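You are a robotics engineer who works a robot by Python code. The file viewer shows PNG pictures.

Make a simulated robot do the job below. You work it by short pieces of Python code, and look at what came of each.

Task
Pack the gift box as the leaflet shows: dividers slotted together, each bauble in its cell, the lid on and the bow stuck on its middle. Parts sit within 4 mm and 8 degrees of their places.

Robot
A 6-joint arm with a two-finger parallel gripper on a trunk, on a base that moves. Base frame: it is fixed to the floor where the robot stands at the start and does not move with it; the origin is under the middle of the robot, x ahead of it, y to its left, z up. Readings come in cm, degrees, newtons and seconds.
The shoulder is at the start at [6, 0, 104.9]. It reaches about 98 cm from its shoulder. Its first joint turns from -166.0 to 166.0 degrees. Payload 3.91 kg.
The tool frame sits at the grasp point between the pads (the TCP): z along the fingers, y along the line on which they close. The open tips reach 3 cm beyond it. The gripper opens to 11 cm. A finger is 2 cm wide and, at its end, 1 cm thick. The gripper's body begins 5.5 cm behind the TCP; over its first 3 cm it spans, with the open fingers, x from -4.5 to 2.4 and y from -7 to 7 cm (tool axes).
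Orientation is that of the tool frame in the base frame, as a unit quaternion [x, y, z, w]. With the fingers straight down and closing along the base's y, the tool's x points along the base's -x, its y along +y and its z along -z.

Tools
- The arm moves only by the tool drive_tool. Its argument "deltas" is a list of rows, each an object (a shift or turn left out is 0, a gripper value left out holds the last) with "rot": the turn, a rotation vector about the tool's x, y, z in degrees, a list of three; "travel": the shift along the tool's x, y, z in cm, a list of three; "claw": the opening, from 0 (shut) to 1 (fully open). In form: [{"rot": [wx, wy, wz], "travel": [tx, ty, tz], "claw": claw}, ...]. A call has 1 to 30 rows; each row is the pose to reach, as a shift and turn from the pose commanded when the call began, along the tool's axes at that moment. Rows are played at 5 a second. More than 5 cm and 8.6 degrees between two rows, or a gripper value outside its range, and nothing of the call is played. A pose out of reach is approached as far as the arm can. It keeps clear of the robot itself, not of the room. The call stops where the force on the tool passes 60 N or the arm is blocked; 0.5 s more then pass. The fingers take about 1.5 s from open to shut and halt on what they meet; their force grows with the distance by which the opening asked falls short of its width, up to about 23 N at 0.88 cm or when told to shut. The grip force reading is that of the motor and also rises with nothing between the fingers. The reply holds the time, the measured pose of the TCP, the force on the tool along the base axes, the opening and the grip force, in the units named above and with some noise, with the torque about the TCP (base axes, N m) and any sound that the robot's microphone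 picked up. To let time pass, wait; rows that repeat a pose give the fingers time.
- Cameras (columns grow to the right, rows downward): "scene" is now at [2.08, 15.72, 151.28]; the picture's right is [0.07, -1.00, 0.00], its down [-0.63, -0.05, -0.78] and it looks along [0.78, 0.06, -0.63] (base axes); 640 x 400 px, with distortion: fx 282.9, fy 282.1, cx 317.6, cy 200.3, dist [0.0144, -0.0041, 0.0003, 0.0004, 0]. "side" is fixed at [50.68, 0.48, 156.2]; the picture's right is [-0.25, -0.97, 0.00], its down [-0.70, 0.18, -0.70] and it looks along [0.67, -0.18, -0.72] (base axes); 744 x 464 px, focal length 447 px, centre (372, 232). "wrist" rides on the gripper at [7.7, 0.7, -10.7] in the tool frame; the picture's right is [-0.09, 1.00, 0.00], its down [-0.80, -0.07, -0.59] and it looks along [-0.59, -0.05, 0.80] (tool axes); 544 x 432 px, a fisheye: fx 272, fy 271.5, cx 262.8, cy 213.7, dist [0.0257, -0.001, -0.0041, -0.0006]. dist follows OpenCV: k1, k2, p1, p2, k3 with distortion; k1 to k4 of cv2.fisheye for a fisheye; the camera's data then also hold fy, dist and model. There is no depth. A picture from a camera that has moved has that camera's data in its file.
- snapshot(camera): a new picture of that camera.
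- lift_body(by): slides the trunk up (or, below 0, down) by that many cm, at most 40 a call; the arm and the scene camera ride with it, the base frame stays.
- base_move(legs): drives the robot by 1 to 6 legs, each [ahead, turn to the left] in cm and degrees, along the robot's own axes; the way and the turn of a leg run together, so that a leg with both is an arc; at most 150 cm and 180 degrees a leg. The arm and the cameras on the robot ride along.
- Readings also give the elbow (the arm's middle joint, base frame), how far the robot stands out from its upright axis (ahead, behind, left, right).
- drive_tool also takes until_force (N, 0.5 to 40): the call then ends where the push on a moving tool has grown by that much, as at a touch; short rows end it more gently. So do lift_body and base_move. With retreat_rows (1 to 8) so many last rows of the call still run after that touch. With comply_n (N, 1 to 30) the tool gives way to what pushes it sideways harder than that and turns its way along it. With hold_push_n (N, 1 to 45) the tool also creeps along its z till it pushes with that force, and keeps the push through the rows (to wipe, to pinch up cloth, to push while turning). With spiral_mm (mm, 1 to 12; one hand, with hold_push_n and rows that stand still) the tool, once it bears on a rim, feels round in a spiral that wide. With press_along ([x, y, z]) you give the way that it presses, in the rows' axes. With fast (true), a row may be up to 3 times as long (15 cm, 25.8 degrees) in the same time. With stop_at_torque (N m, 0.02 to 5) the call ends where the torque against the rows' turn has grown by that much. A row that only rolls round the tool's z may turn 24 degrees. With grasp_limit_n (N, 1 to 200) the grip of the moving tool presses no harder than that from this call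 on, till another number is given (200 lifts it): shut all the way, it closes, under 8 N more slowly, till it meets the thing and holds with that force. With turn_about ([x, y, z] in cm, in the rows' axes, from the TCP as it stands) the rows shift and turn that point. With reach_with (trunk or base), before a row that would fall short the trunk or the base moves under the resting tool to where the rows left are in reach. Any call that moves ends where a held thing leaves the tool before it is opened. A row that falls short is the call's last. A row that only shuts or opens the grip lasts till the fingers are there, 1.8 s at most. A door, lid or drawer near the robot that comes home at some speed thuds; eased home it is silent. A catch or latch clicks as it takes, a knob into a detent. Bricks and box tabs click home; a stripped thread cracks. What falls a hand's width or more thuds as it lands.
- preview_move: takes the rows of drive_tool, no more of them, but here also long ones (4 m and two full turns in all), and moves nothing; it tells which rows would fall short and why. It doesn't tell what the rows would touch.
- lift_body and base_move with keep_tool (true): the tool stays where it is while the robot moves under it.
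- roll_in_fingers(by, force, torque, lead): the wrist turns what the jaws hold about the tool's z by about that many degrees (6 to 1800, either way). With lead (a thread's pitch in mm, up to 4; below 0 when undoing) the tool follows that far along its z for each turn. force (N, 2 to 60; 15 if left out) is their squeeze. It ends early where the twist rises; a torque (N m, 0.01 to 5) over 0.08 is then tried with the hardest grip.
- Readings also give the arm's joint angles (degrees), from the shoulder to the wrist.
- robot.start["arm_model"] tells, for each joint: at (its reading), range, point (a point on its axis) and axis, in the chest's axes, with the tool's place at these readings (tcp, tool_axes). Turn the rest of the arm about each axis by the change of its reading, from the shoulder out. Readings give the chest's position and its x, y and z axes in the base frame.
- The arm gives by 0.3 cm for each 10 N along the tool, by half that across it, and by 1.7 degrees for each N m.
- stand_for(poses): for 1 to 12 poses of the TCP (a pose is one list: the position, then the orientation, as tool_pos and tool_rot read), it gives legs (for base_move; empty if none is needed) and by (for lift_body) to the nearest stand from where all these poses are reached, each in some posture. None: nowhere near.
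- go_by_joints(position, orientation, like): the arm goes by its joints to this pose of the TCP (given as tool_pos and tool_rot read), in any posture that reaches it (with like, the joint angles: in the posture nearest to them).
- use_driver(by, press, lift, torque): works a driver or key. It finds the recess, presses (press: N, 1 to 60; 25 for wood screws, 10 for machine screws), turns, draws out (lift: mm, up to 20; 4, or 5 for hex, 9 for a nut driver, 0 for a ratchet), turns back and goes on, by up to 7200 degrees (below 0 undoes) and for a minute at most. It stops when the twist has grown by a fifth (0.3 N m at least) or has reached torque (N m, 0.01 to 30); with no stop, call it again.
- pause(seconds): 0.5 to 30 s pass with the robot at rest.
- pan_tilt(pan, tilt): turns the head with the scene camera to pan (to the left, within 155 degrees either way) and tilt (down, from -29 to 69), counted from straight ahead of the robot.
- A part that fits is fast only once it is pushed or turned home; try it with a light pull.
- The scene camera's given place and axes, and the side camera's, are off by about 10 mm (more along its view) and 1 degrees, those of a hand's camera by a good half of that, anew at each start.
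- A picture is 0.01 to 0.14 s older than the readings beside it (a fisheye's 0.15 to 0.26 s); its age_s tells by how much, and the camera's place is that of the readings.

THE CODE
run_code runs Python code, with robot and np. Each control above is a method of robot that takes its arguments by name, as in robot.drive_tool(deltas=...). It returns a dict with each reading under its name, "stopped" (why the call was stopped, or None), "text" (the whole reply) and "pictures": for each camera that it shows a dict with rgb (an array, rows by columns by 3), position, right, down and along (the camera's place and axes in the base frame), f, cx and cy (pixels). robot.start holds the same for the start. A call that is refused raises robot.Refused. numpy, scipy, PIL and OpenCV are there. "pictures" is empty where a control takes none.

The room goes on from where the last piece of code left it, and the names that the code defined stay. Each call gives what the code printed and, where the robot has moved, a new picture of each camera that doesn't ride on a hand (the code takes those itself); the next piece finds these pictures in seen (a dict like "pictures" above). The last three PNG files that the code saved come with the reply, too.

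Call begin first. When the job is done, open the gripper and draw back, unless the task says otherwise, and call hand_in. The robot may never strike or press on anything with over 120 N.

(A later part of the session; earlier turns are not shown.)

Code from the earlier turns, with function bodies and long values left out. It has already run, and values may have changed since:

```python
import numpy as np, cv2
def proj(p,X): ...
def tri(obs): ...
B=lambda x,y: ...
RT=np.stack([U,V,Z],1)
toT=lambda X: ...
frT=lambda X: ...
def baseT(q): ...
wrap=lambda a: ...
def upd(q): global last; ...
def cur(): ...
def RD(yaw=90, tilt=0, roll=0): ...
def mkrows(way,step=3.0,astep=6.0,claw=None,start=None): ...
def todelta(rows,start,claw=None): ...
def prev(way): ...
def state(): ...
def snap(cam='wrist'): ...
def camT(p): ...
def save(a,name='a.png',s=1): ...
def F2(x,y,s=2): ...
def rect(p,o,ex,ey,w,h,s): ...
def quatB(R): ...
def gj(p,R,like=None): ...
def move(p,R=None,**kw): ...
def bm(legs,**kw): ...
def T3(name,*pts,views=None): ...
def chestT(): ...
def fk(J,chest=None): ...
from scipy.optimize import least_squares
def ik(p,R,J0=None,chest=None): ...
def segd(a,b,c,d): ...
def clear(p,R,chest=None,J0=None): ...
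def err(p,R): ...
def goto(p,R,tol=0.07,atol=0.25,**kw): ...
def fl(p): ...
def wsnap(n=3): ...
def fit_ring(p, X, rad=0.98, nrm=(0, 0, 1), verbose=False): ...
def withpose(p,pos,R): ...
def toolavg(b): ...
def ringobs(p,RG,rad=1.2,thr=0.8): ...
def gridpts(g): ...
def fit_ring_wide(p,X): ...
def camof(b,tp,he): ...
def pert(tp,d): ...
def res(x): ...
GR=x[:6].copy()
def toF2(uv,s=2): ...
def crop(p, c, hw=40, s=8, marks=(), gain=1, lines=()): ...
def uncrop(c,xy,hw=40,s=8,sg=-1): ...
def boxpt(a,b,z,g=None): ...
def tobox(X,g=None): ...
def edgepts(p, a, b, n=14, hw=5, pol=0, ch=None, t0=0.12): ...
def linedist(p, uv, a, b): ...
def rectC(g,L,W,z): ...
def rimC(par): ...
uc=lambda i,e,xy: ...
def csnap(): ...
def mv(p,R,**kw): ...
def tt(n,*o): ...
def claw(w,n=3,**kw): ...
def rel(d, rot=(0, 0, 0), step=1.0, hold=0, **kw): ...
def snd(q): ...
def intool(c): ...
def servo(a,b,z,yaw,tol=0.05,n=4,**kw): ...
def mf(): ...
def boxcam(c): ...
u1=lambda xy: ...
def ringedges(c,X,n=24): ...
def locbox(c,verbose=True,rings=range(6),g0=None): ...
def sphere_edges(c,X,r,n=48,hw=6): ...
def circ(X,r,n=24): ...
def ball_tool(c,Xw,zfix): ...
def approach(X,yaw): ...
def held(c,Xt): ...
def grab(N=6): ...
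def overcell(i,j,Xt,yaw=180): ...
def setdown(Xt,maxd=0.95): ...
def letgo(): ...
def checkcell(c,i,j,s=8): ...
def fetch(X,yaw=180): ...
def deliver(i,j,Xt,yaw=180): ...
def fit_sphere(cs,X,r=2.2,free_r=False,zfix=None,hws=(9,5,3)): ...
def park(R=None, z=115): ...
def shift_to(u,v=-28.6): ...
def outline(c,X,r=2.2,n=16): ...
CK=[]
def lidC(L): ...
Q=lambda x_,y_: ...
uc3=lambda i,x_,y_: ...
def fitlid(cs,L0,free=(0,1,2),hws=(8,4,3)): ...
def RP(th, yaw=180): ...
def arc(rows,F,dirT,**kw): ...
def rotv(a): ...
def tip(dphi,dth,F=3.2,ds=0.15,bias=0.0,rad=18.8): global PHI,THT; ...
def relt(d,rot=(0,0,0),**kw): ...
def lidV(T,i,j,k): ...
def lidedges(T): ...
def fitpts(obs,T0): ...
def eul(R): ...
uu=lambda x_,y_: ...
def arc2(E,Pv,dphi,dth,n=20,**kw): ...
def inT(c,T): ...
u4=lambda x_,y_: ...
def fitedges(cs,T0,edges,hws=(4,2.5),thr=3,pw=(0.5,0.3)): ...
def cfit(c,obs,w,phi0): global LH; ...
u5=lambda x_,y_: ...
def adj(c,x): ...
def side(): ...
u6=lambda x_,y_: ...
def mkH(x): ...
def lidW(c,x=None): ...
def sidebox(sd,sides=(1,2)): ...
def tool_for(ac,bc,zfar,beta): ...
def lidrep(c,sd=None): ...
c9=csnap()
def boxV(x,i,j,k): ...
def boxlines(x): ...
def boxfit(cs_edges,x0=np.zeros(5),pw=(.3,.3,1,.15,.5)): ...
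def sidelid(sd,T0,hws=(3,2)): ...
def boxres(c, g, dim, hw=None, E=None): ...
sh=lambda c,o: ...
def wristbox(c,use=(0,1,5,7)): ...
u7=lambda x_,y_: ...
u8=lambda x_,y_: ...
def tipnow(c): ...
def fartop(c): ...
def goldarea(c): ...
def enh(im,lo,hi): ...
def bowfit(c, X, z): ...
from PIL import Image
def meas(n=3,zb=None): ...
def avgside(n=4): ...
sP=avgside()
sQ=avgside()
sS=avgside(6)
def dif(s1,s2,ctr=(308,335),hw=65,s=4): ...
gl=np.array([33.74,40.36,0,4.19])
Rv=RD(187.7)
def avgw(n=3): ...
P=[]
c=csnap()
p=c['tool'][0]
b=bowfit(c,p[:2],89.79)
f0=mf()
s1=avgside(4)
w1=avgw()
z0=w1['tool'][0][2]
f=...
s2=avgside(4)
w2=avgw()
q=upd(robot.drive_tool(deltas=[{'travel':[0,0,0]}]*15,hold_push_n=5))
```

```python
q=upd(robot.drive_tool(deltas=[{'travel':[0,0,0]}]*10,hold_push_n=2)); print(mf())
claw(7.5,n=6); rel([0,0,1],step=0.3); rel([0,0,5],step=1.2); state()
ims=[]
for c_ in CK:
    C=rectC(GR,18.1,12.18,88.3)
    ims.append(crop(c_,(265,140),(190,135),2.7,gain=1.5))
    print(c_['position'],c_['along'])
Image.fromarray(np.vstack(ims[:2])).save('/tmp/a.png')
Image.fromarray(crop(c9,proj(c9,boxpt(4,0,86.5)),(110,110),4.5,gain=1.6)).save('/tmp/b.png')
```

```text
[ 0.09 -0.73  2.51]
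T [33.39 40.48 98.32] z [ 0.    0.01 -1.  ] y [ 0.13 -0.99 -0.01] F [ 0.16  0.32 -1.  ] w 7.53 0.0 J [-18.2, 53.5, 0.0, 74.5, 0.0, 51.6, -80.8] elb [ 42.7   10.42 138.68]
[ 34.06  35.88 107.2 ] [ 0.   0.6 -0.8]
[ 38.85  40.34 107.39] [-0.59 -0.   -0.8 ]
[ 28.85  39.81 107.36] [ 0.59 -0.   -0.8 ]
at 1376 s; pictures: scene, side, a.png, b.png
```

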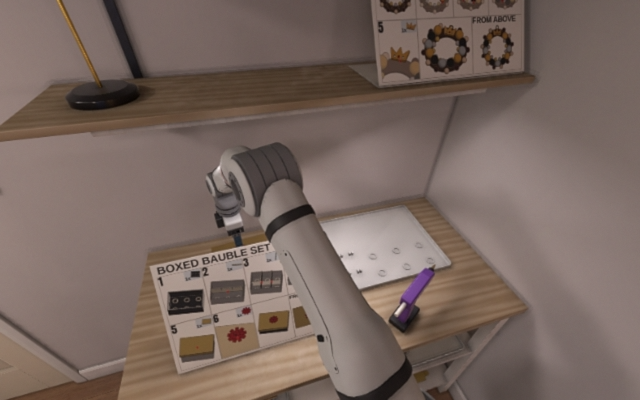

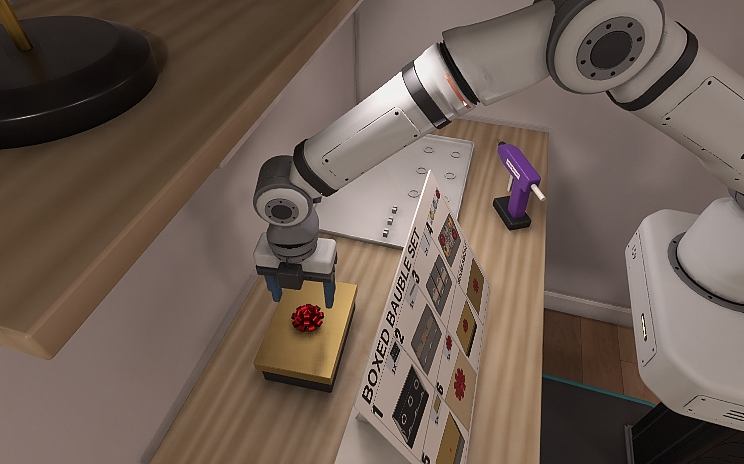

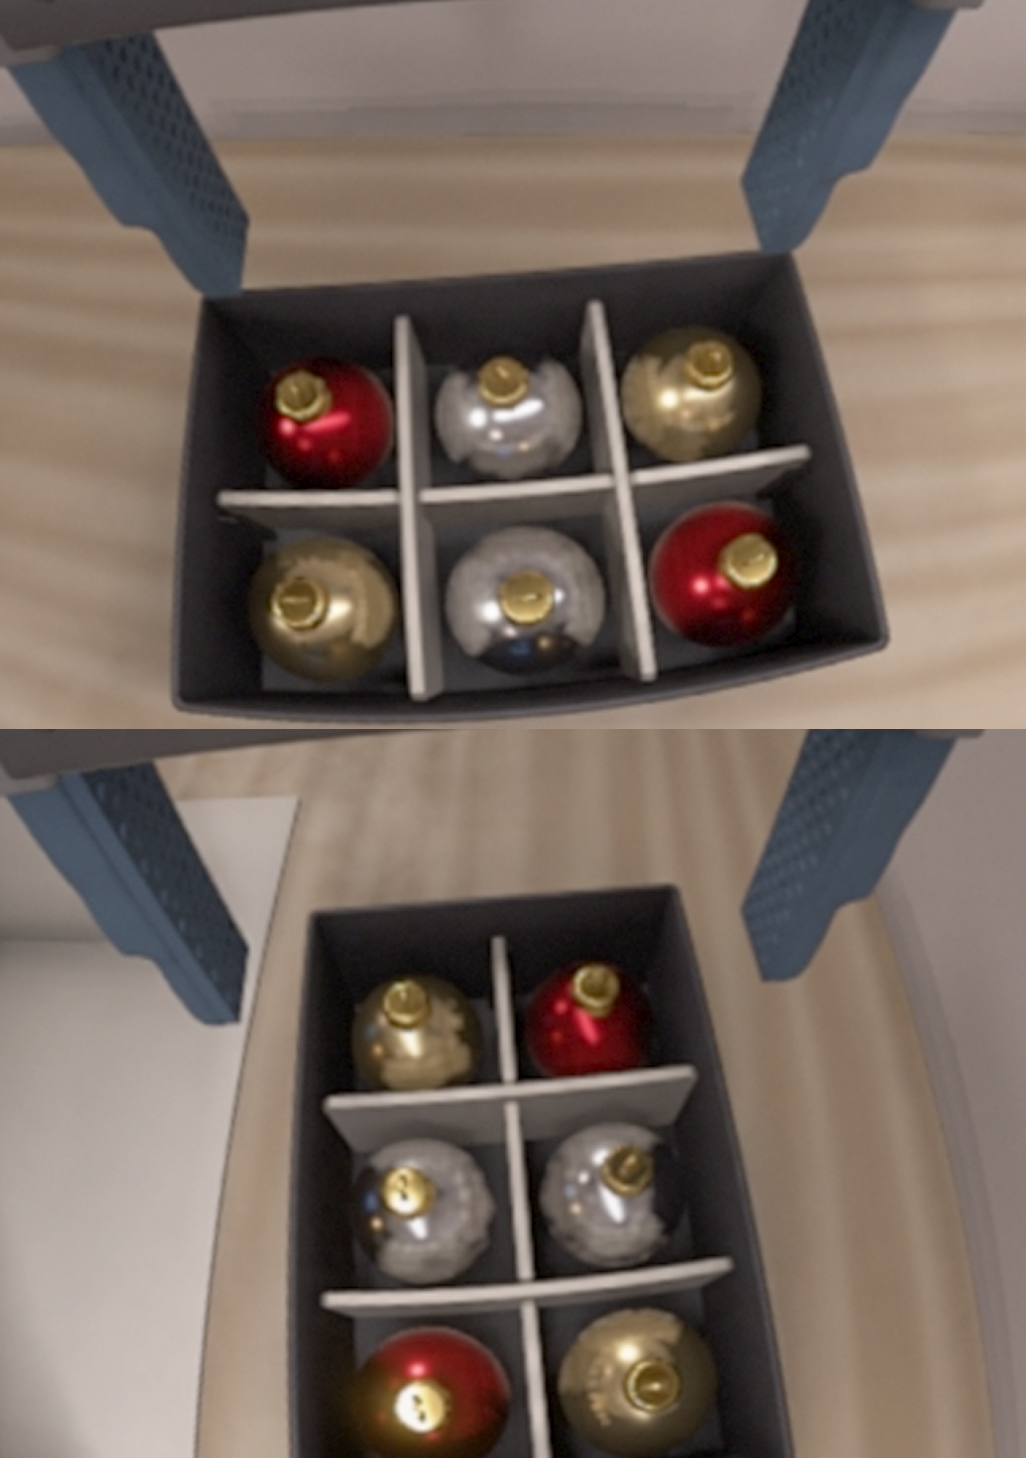

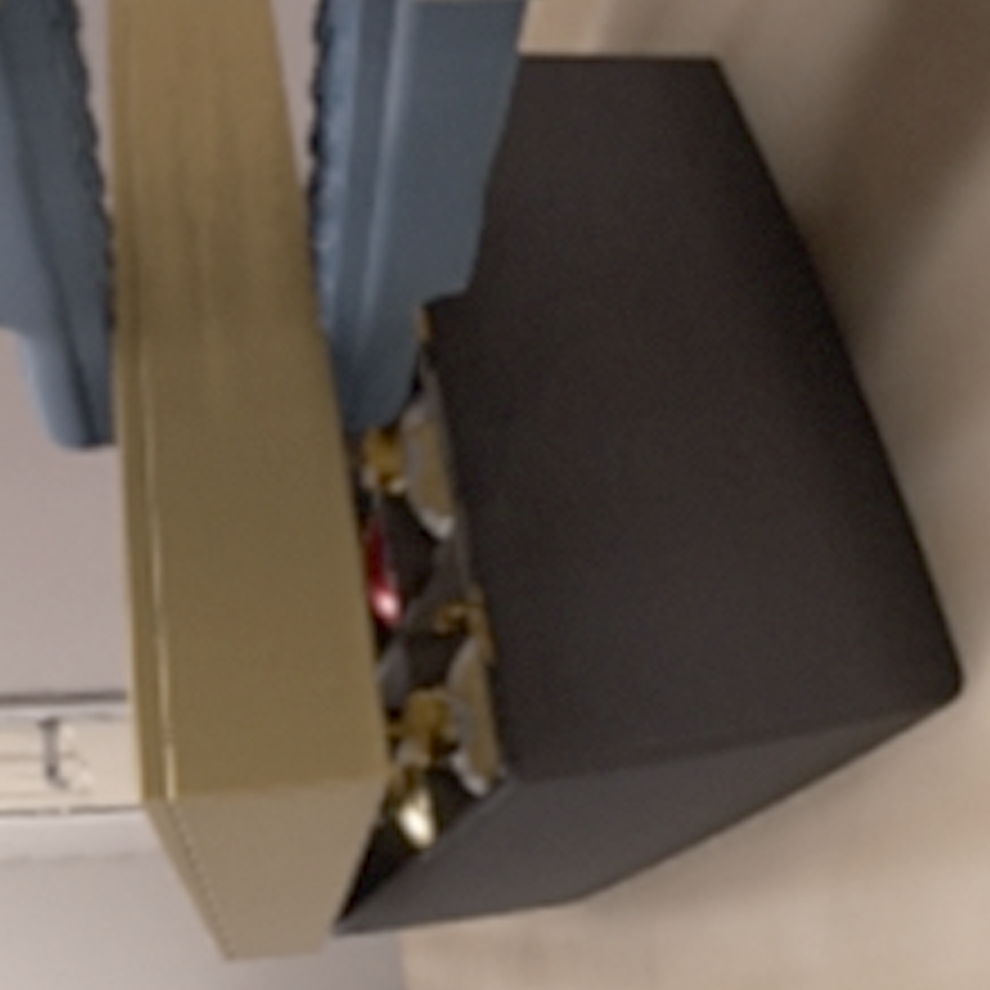

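```python
un=lambda x,y:np.array([265,140])-(np.array([x,y])/2.7-np.array([190,135]))
for nm,u0,u1 in (('back red',(302,393),(596,985-729)),('back silver',(504,379),(628,1168-729)),('front gold',(298,603),(405,998-729)),('front silver',(527,597),(406,1191-729)),('divider cross',(410,496),(511,1093-729))):
    print(nm,*tri([(CK[0],un(*u0)),(CK[1],un(*u1))]))
FV=[]
for p,y in ((boxpt(-3,0,99,gl),184),(boxpt(0,2,101,gl),135),(boxpt(0,4,100,gl),94),(boxpt(3,0,99,gl),4)):
    if y==4: mv(boxpt(0,2,101,gl),RD(94))
    mv(p,RD(y)); FV.append(csnap())
LF=fitlid(FV,[gl[0],gl[1],4.2,18.79,12.84,88.85],free=(0,1,2,3,4,5))
for c_ in FV:
    L=fitlid([c_],LF); b=bowfit(c_,L[:2],LF[5]+0.95); print('bow-lid',(b[0]-L[:2]).round(2),'phase',round(b[1]-L[2],1),round(b[2],1))
C=lidC(LF)
save(np.vstack([np.hstack([crop(c,(265,130),(160,125),2.2,lines=[(C[k],C[(k+1)%4]) for k in range(4)]) for c in FV[i:i+2]]) for i in(0,2)]),'a.png')
```

```text
back red [27.88 42.58 87.78] [0.2, 0.2]
back silver [33.59 43.14 87.6 ] [0.1, 0.1]
front gold [28.3  36.73 87.83] [0.8, 0.6]
front silver [34.13 37.08 87.47] [0.0, 0.0]
divider cross [30.96 39.94 86.77] [0.2, 0.2]
lid [33.64 40.36  4.18 18.84 12.89 88.73] 0.21 126
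lid [33.64 40.45  4.15 18.84 12.89 88.73] 0.07 25
bow-lid [-0.06  0.13] phase 13.7 9.1
lid [33.63 40.38  4.14 18.84 12.89 88.73] 0.06 34
bow-lid [-0.05  0.17] phase 13.6 8.7
lid [33.66 40.31  4.2  18.84 12.89 88.73] 0.2 30
bow-lid [-0.03  0.17] phase 13.8 9.4
lid [33.62 40.34  4.21 18.84 12.89 88.73] 0.14 35
bow-lid [0.   0.13] phase 13.7 9.9
at 1389 s; pictures: scene, side, a.png
```

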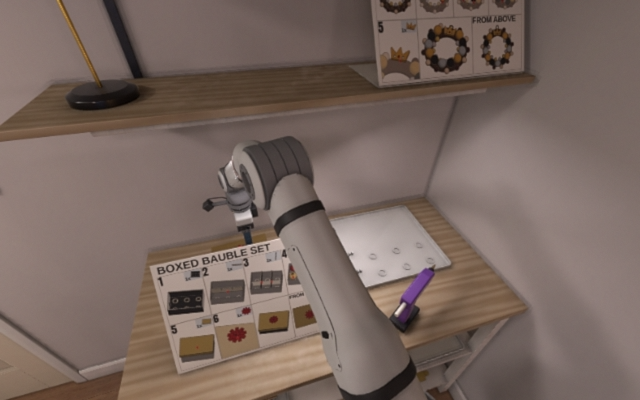

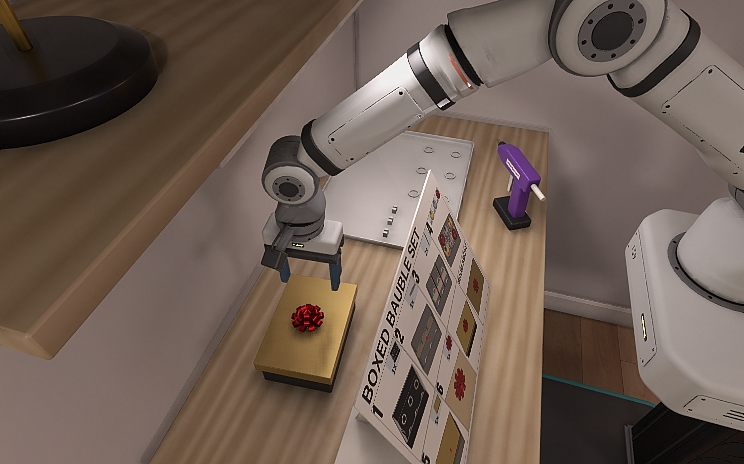

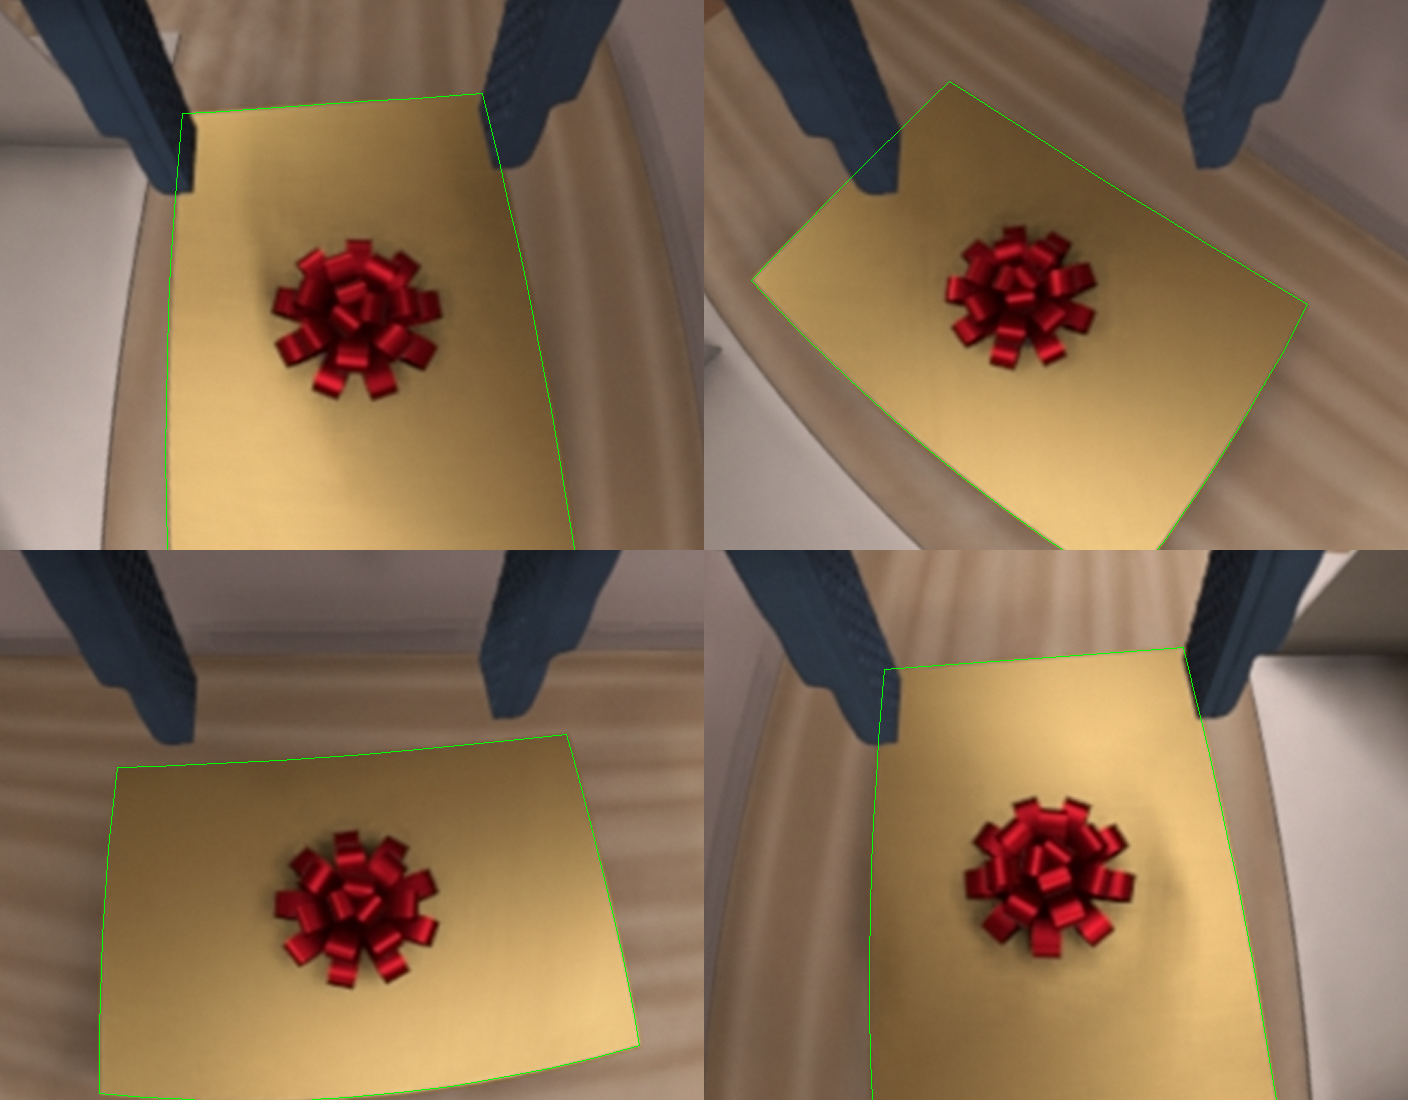

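```python
gl=np.r_[LF[:2],0,LF[2]]
claw(11,n=6)
clear(boxpt(-13,0,95,gl),RD(4)); clear(boxpt(13.5,0,94,gl),RD(184))
mv(boxpt(-13,0,99,gl),RD(4),step=2); mv(boxpt(-13,0,95.5,gl),RD(4)); E1=avgw()
mv(boxpt(-13,0,100,gl),RD(4)); mv(boxpt(13.5,1.5,100,gl),RD(184),via=[(boxpt(0,2.5,100,gl),RD(94))],step=2); mv(boxpt(13.5,0,95.5,gl),RD(184)); E2=avgw()
ims=[]
for c_,sg in ((E1,-1),(E2,1)):
    L=fitlid([c_],LF); g=np.r_[L[:2],0,L[2]]
    B=rectC(g,18.04,12.14,82.15);C=lidC(L)
    k=1 if sg>0 else 3
    ims.append(crop(c_,proj(c_,boxpt(sg*9,0,85,g)),(120,65),5,gain=1.5,marks=[proj(c_,B[k]),proj(c_,B[(k+1)%4]),proj(c_,C[k]),proj(c_,C[(k+1)%4])]))
save(np.vstack(ims),'a.png')
```

```text
[20.68 39.41 95.  ] J [-28.  62.   0.  62.  -0.  56. 113.] err 0.0 leaf: fore 14.1 hand 13.8 elbow [ 36.  10. 133.] wrist [ 21.  39. 116.]
[47.1  41.34 94.  ] J [ -6.  55.   0.  79.  -0.  46. 271.] err 0.0 leaf: fore 15.4 hand 15.7 elbow [ 50.  12. 137.] wrist [ 47.  41. 115.]
Traceback (most recent call last):
  File "code123", line 8, in <module>
    L=fitlid([c_],LF); g=np.r_[L[:2],0,L[2]]
  File "code64", line 21, in fitlid
    s=least_squares(f,L[free],loss='cauchy',f_scale=0.5);L[free]=s.x
  File "code64", line 20, in f
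    M=L.copy();M[free]=x;C=lidC(M);return np.concatenate([linedist(p,e,C[k]+dz,C[(k+1)%4]+dz) for p,k,e,dz in E])
                                          ~~~~~~~~~~~~~~^^^^^^^^^^^^^^^^^^^^^^^^^^^^^^^^^^^^^^^^^^^^^^^^^^^^^^^^^
ValueError: need at least one array to concatenate
at 1408 s; pictures: scene, side
```

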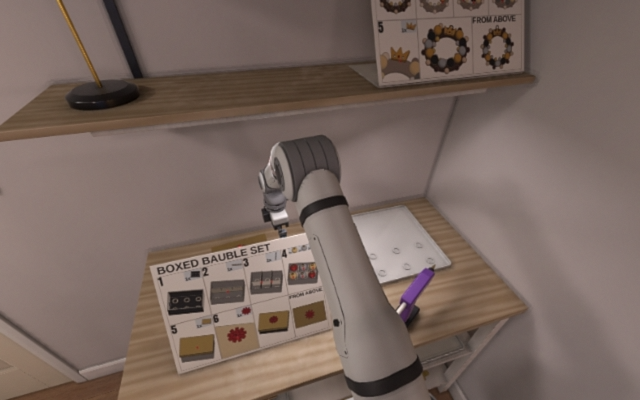

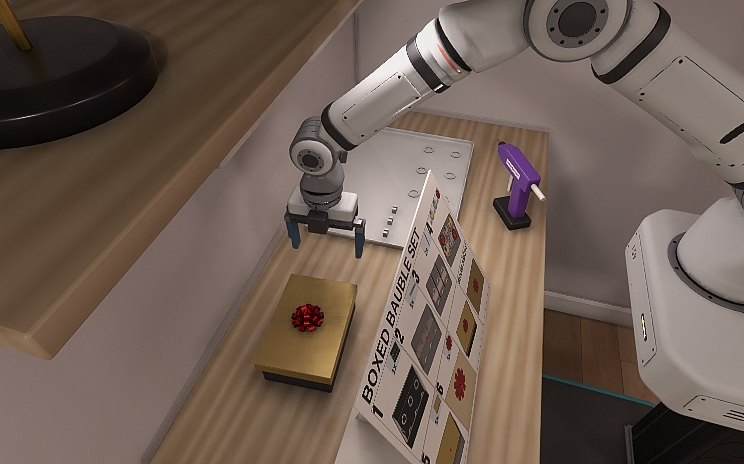

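```python
ims=[]
for c_,sg in ((E1,-1),(E2,1)):
    L=LF; g=np.r_[L[:2],0,L[2]]
    B=rectC(g,18.04,12.14,82.15);C=lidC(L)
    k=1 if sg>0 else 3
    ims.append(crop(c_,proj(c_,boxpt(sg*9,0,86,g)),(120,60),5.5,gain=1.5,marks=[proj(c_,B[k]),proj(c_,B[(k+1)%4]),proj(c_,C[k]),proj(c_,C[(k+1)%4]),proj(c_,C[k]-[0,0,2.15]),proj(c_,C[(k+1)%4]-[0,0,2.15])]))
save(np.vstack(ims),'a.png')
```

```text
at 1408 s; pictures: a.png
```

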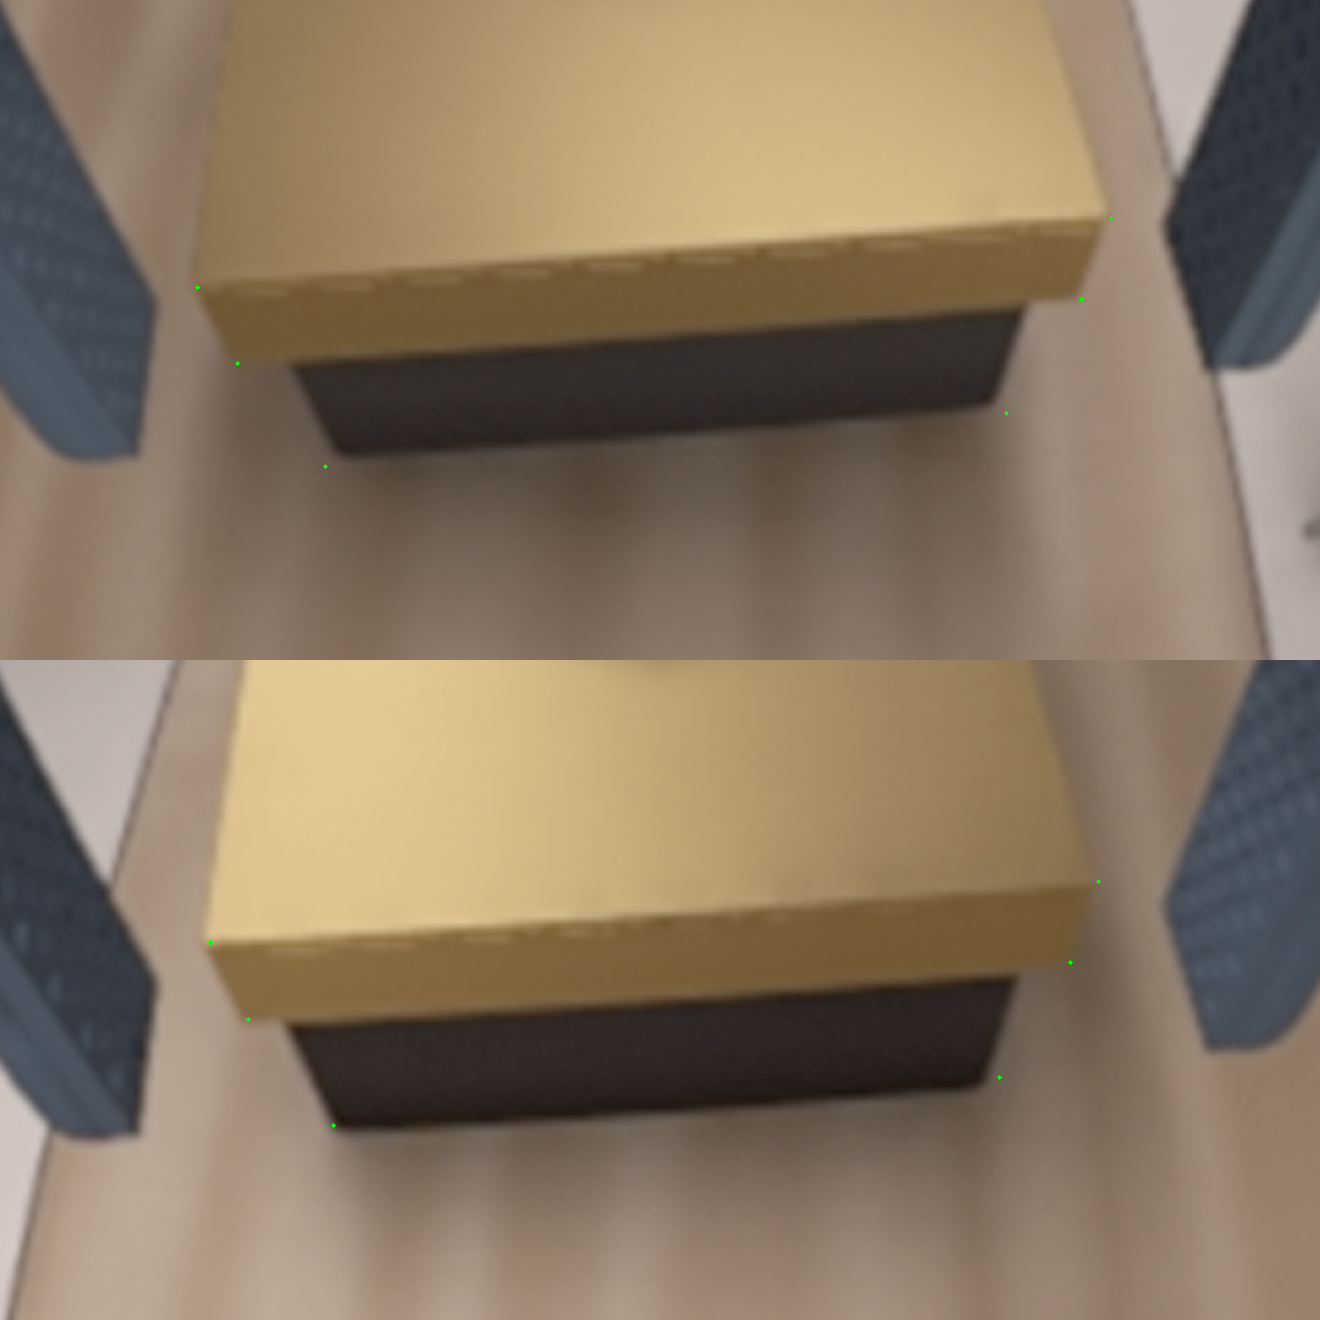

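```python
def sidepos(s_,x0=None):
    # lid top edges and box bottom edges in the side picture -> (u,v,yaw) of each
    out=[]
    for dims,eds in (((18.84,12.89,88.73),((0,.08,.9),(3,.08,.92),(2,.65,.95))),((18.04,12.14,82.15),((0,.08,.7),(3,.08,.92)))):
        x=np.array([LF[0],LF[1],LF[2]])
        for hw in(3,2):
            C=rectC([x[0],x[1],0,x[2]],*dims);E=[]
            for k,t0,t1 in eds:
                a,b=C[k],C[(k+1)%4]
                e=[u for u,s in edgepts(s_,a+(b-a)*t0,a+(b-a)*t1,n=30,hw=hw,t0=0.01) if s>2]
                if len(e)>3:E.append((k,np.array(e)))
            def f(x):
                C=rectC([x[0],x[1],0,x[2]],*dims);return np.concatenate([linedist(s_,e,C[k],C[(k+1)%4]) for k,e in E])
            x=least_squares(f,x,loss='cauchy',f_scale=.5).x
        out.append(x)
    return np.array(out)
r0=np.mean([sidepos(avgside(3)) for i in range(2)],0); print(r0)
def off():
    r=sidepos(avgside(4)); d=(r-r0); o=np.array([-0.14,0.04,0])+d[0]-d[1]; print('lid',d[0].round(2),'box',d[1].round(2),'lid-box',o.round(2)); return o
off()
Rv=RD(187.7)
mv(boxpt(5,0,97.5,gl),Rv,step=2); claw(7.2,n=4); mv([33.6,40.5,96],Rv,step=1.5); mv([33.6,40.5,92.35],Rv,step=0.8)
c=csnap(); p=c['tool'][0]; b=bowfit(c,p[:2],89.75); print(p,b); off()
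```

```text
[[33.64 40.4   4.19]
 [33.68 40.72  3.99]]
lid [-0.   -0.    0.01] box [-0.    0.    0.01] lid-box [-0.14  0.04  0.01]
[33.74 40.4  92.4 ] (array([33.56, 40.38]), np.float64(17.47237024868574), np.float64(4.189698696136475))
lid [-0.05 -0.01 -0.3 ] box [ 0.   -0.   -0.01] lid-box [-0.19  0.04 -0.29]
at 1416 s; pictures: scene, side
```

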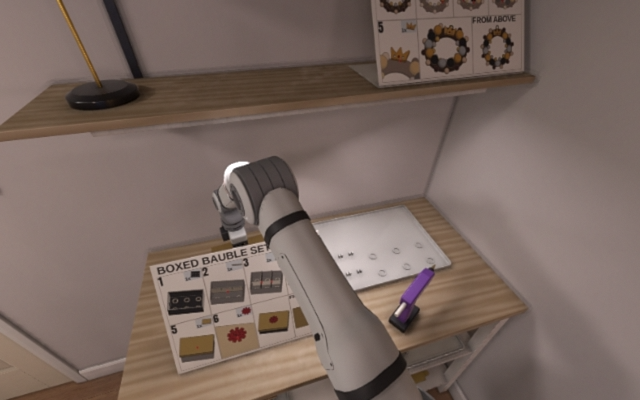

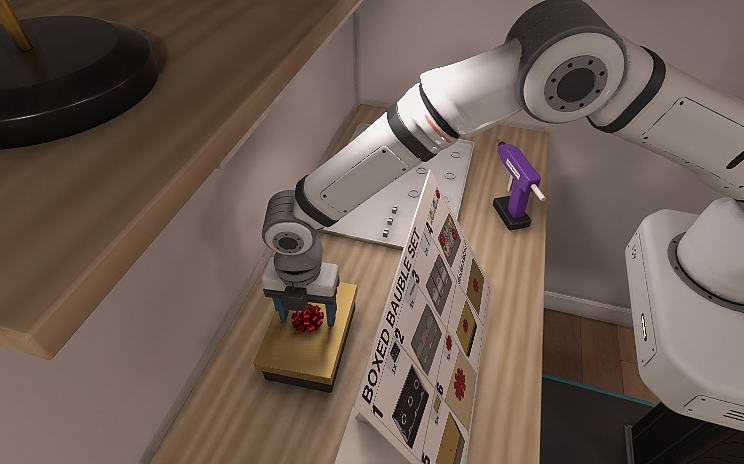

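```python
bias=np.array([0.05,0.01,0.3])
claw(6.2,n=3); claw(0,n=9,grasp_limit_n=5); state(); print(mf())
for i in range(6):
    o=off()+bias
    e=np.array([0.01,-0.02])-o[:2]
    if abs(e).max()<0.04: break
    d=np.clip(e*0.7,-0.07,0.07)
    rel([d[0],d[1],0],hold=1); print('   move',d.round(2),csnap()['tool'][0].round(2),mf().round(1))
print(off()+bias)
```

```text
T [33.81 40.41 92.28] z [ 0. -0. -1.] y [ 0.13 -0.99  0.  ] F [-0.76 -0.09  1.  ] w 5.51 5.9 J [-18.0, 59.1, 0.0, 73.7, -0.1, 47.3, -80.8] elb [ 42.2   12.   135.33]
[ 0.24 -0.42  1.22]
lid [-0.05 -0.04 -0.36] box [ 0.   -0.03 -0.01] lid-box [-0.2   0.03 -0.35]
   move [ 0.07 -0.04] [33.83 40.49 92.34] [-0.5  0.3  0.6]
lid [ 0.07 -0.04 -0.39] box [ 0.   -0.04 -0.02] lid-box [-0.07  0.04 -0.37]
   move [ 0.02 -0.05] [33.83 40.49 92.35] [-0.3  0.1  1. ]
lid [ 0.06 -0.04 -0.39] box [ 0.   -0.04 -0.02] lid-box [-0.09  0.04 -0.37]
   move [ 0.03 -0.05] [33.96 40.35 92.44] [-0.3  0.6  0.8]
lid [ 0.14 -0.13 -0.41] box [ 0.01 -0.12  0.04] lid-box [-0.01  0.03 -0.46]
   move [-0.02 -0.04] [33.95 40.31 92.44] [0.7 1.7 1. ]
lid [ 0.1  -0.17 -0.36] box [ 0.01 -0.15  0.05] lid-box [-0.06  0.02 -0.4 ]
   move [ 0.01 -0.04] [33.95 40.3  92.44] [0.6 1.5 1.3]
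lid [ 0.11 -0.18 -0.38] box [ 0.01 -0.16  0.02] lid-box [-0.03  0.02 -0.4 ]
   move [-0.   -0.04] [33.9  40.23 92.34] [ 0.1 -0.5  0.6]
lid [ 0.1  -0.21 -0.38] box [ 0.02 -0.19  0.02] lid-box [-0.06  0.02 -0.39]
[-0.01  0.03 -0.09]
at 1433 s; pictures: scene, side
```

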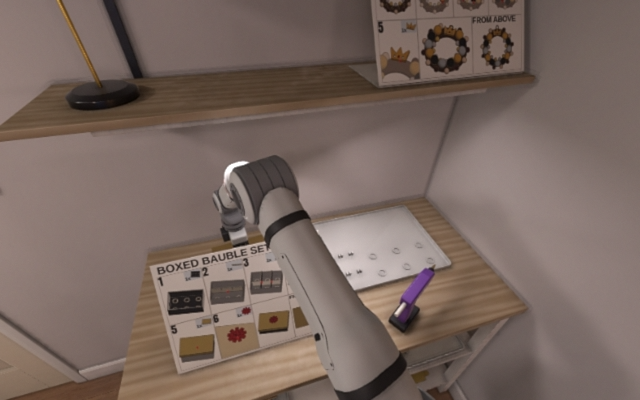

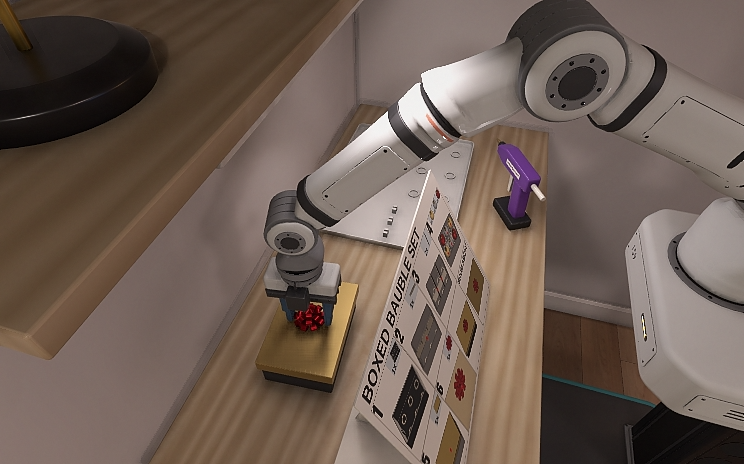

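```python
for i in range(6):
    rel([0,0.06,0],hold=1); print('   ',csnap()['tool'][0].round(2),mf().round(1),end=' '); 
    r=sidepos(avgside(4))-r0; print(r[0].round(2),r[1].round(2),(r[0]-r[1]+[-0.14,0.04,0]+bias).round(2))
    if r[1][1]>-0.15: break
```

```text
[33.86 40.3  92.44] [-0.5 -0.5  0.9] [ 0.13 -0.1  -0.38] [ 0.01 -0.11 -0.  ] [ 0.02  0.06 -0.07]
at 1435 s; pictures: scene, side
```

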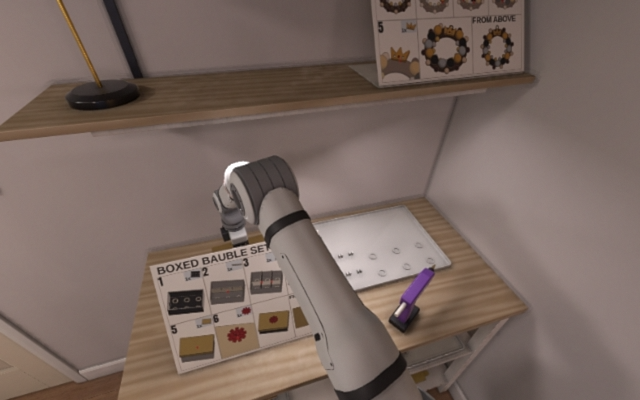

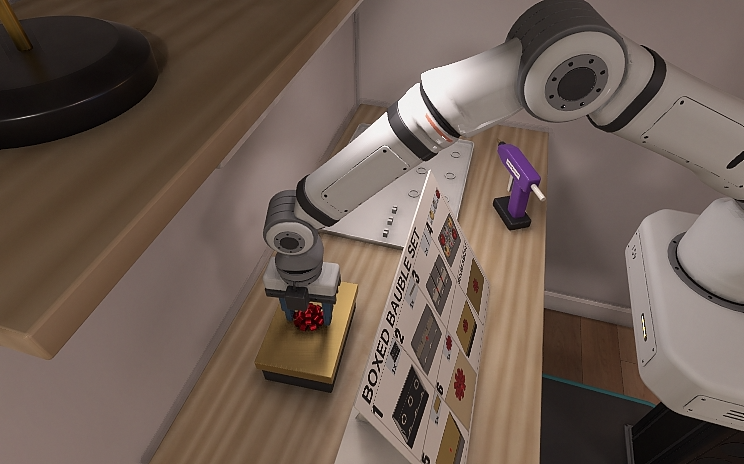

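```python
def boxside(s_):
    x=np.array([33.75,40.35,4.1])
    def ln(x):
        g=[x[0],x[1],0,x[2]];C=rectC(g,18.04,12.14,82.15)
        return [(C[0]+(C[1]-C[0])*.05,C[0]+(C[1]-C[0])*.6),(C[3]+(C[0]-C[3])*.08,C[3]+(C[0]-C[3])*.92),(C[3]+[0,0,2.8],C[3]+[0,0,.5])]
    for hw in(3,2):
        E=[np.array([u for u,s in edgepts(s_,a,b,n=n,hw=hw,t0=0.01,pol=1) if s>2]) for (a,b),n in zip(ln(x),(20,20,8))]
        x=least_squares(lambda x:np.concatenate([linedist(s_,e,*l) for e,l in zip(E,ln(x)) if len(e)]+[[(x[2]-4.1)/0.2]]),x,loss='cauchy',f_scale=.5).x
    return x
def both():
    s_=avgside(4); l=sidepos(s_)[0]+bias; b=boxside(s_); print('lid',l.round(2),'box',b.round(2),'d',(l-b).round(2)); return l,b
for nm,s_ in (('sP',sP),('sQ',sQ),('sS',sS),('s2',s2)): print(nm,(sidepos(s_)[0]+bias).round(2),boxside(s_).round(2))
l0,b0_=both()
for i in range(7):
    rel([0,0.06,0],hold=1); print('   ',csnap()['tool'][0].round(2),mf().round(1),end=' '); l,b=both()
    if b[1]-b0_[1]>0.06: break
```

```text
sP [33.8  40.26  4.22] [33.77 40.19  4.09]
sQ [33.86 40.39  3.99] [33.76 40.22  4.09]
sS [33.68 40.34  4.17] [33.74 40.24  4.09]
s2 [33.73 40.4   4.05] [33.73 40.28  4.09]
lid [33.81 40.3   4.11] box [33.74 40.23  4.09] d [0.08 0.07 0.03]
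    [33.86 40.31 92.45] [-0.2 -0.3  0.9] lid [33.81 40.31  4.13] box [33.74 40.23  4.09] d [0.08 0.07 0.04]
    [33.9  40.32 92.36] [-0.4 -0.4  0.9] lid [33.74 40.35  4.09] box [33.73 40.25  4.09] d [0.   0.11 0.01]
    [33.91 40.37 92.35] [ 0.  -1.7  3.1] lid [33.78 40.4   4.12] box [33.74 40.26  4.09] d [0.04 0.14 0.03]
    [33.91 40.38 92.35] [-0.3 -1.4  3. ] lid [33.8  40.42  4.06] box [33.74 40.27  4.09] d [ 0.06  0.15 -0.03]
    [33.93 40.47 92.34] [ 0.  -0.5  0.8] lid [33.77 40.46  4.06] box [33.74 40.27  4.09] d [ 0.03  0.19 -0.03]
    [33.94 40.49 92.33] [-0.3 -2.5  3.4] lid [33.77 40.47  4.1 ] box [33.74 40.28  4.09] d [0.03 0.19 0.01]
    [33.86 40.78 92.28] [ 0.  -0.   1.2] lid [33.77 40.49  4.09] box [33.74 40.31  4.09] d [0.03 0.18 0.  ]
at 1450 s; pictures: scene, side
```

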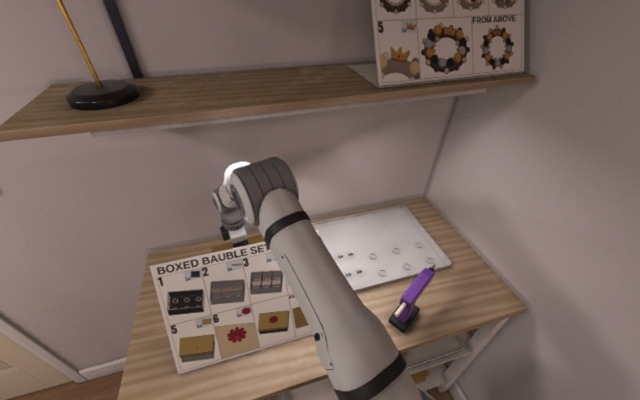

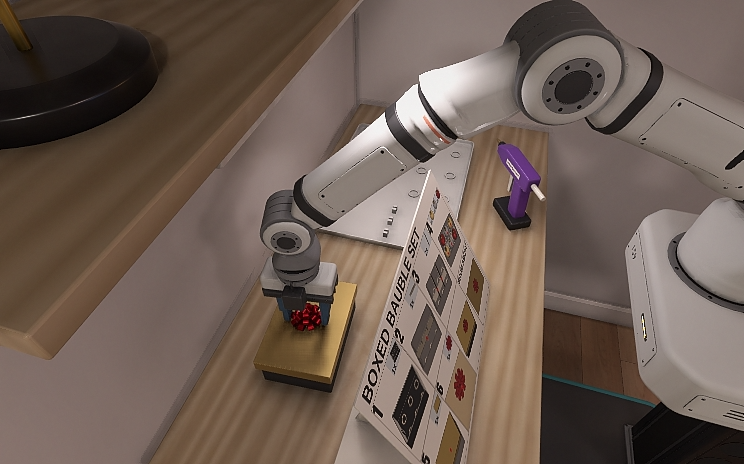

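```python
for i in range(7):
    l,b=both(); e=np.array([0.04,0.09])-(l-b)[:2]; e[1]*=1.3
    if abs(e).max()<0.035: break
    d=np.clip(e*0.7,-0.05,0.05); rel([d[0],d[1],0],hold=1); print('   move',d.round(2),mf().round(1))
q=upd(robot.drive_tool(deltas=[{'travel':[0,0,0]}]*12,hold_push_n=6)); snd(q); print(mf()); both()
q=upd(robot.drive_tool(deltas=[{'travel':[0,0,0]}]*10,hold_push_n=2)); print(mf())
claw(7.2,n=6); both()
q=upd(robot.drive_tool(deltas=[{'travel':[0,0,0.05*i]} for i in range(1,18)],until_force=2.0)); print(q['stopped'],csnap()['tool'][0]); both()
q=upd(robot.drive_tool(deltas=[{'travel':[0,0,0]}]*15,hold_push_n=25)); snd(q); print(mf(),csnap()['tool'][0])
q=upd(robot.drive_tool(deltas=[{'travel':[0,0,0]}]*15,hold_push_n=1.5)); snd(q); print(mf(),csnap()['tool'][0]); both()
rel([0,0,0.5],step=0.25,hold=1); both(); state()
```

```text
lid [33.77 40.49  4.09] box [33.74 40.31  4.09] d [0.03 0.18 0.  ]
   move [ 0.01 -0.05] [0.4 0.7 0.8]
lid [33.85 40.4   4.1 ] box [33.74 40.3   4.09] d [0.11 0.1  0.01]
   move [-0.05 -0.01] [0.2 0.7 0.8]
lid [33.84 40.39  4.07] box [33.74 40.29  4.08] d [ 0.1   0.1  -0.01]
   move [-0.05 -0.01] [ 0.8 -0.3  0.4]
lid [33.8  40.42  4.06] box [33.73 40.3   4.09] d [ 0.07  0.12 -0.02]
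   move [-0.02 -0.03] [0.1 0.3 1.1]
lid [33.77 40.36  4.07] box [33.73 40.29  4.09] d [ 0.03  0.08 -0.02]
[ 0.24 -0.9   6.38]
lid [33.76 40.37  4.07] box [33.73 40.29  4.09] d [ 0.03  0.08 -0.02]
[ 0.42 -0.29  3.05]
lid [33.76 40.37  4.05] box [33.73 40.3   4.08] d [ 0.03  0.08 -0.04]
stopped in row 8: the force on the tool changed by as much as was asked; the commanded pose now lies on the row's line, as far along as the tool got [33.88 40.53 91.91]
lid [33.71 40.39  4.08] box [33.73 40.3   4.09] d [-0.02  0.09 -0.01]
[ 0.75 -2.9  24.15] [33.81 40.55 91.65]
[-0.05 -0.5   2.93] [33.91 40.69 91.85]
lid [33.73 40.47  4.03] box [33.71 40.34  4.08] d [ 0.01  0.12 -0.05]
lid [33.73 40.47  4.02] box [33.71 40.34  4.08] d [ 0.01  0.12 -0.06]
T [33.8  40.66 92.34] z [ 0. -0. -1.] y [ 0.13 -0.99  0.  ] F [-0.01  0.22 -0.4 ] w 7.23 0.0 J [-17.9, 59.3, 0.0, 73.3, -0.1, 47.5, -81.0] elb [ 42.15  11.93 135.16]
at 1478 s; pictures: scene, side
```

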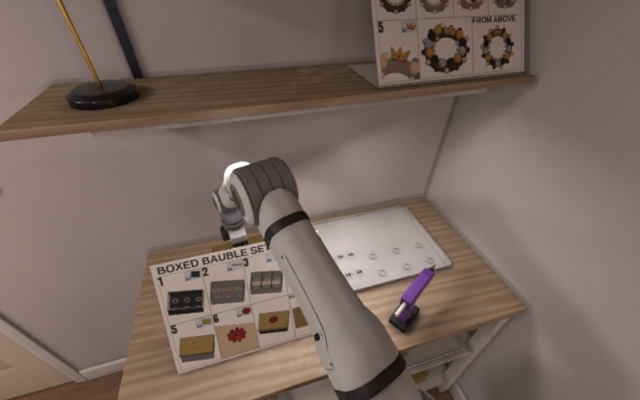

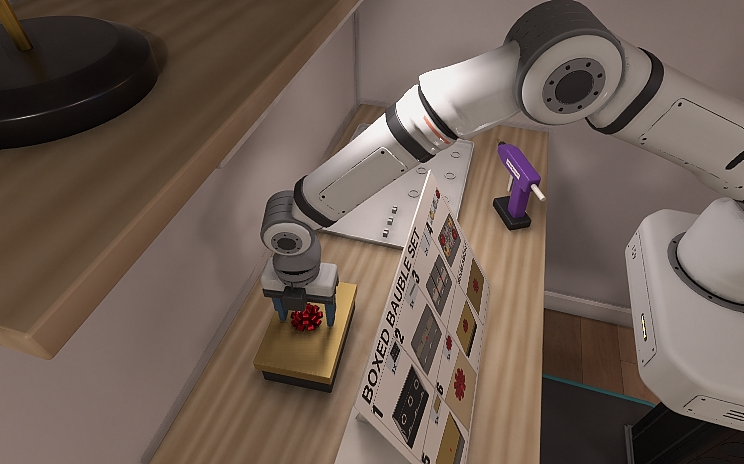

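```python
rel([0,0,5.5],step=1.2); claw(11,n=5)
FV=[]
for p,y in ((boxpt(-2,0,99,gl),184),(boxpt(0,4,100,gl),94)):
    mv(p,RD(y)); FV.append(csnap())
for c_ in FV:
    L=fitlid([c_],LF); b=bowfit(c_,L[:2],LF[5]+0.95); print('bow-lid',(b[0]-L[:2]).round(2),'phase',round(b[1]-L[2],1))
save(crop(FV[1],(265,130),(160,125),3),'a.png')
park(RD(90)); state()
q=upd(robot.pause(seconds=3)); snd(q)
s_=avgside(4); print(sidepos(s_)[0].round(2),boxside(s_).round(2))
Image.fromarray(crop(s_,[308,335],hw=65,s=6)).save('/tmp/s0.png')
```

```text
lid [33.69 40.32  4.07 18.84 12.89 88.73] 0.06 26
bow-lid [-0.01  0.29] phase 13.6
lid [33.69 40.49  4.07 18.84 12.89 88.73] 0.04 33
bow-lid [0.01 0.31] phase 13.7
T [ 52.61  13.44 115.19] z [ 0.    0.01 -1.  ] y [-1.  0. -0.] F [ 0.4 -1.5  0.5] w 10.97 0.0 J [-1.4, 3.2, 0.0, 128.9, -0.2, 47.5, 0.3] elb [ 52.76 -16.76 157.21]
[33.71 40.47  3.49] [33.71 40.34  4.08]
at 1501 s; pictures: scene, side, a.png, s0.png
```

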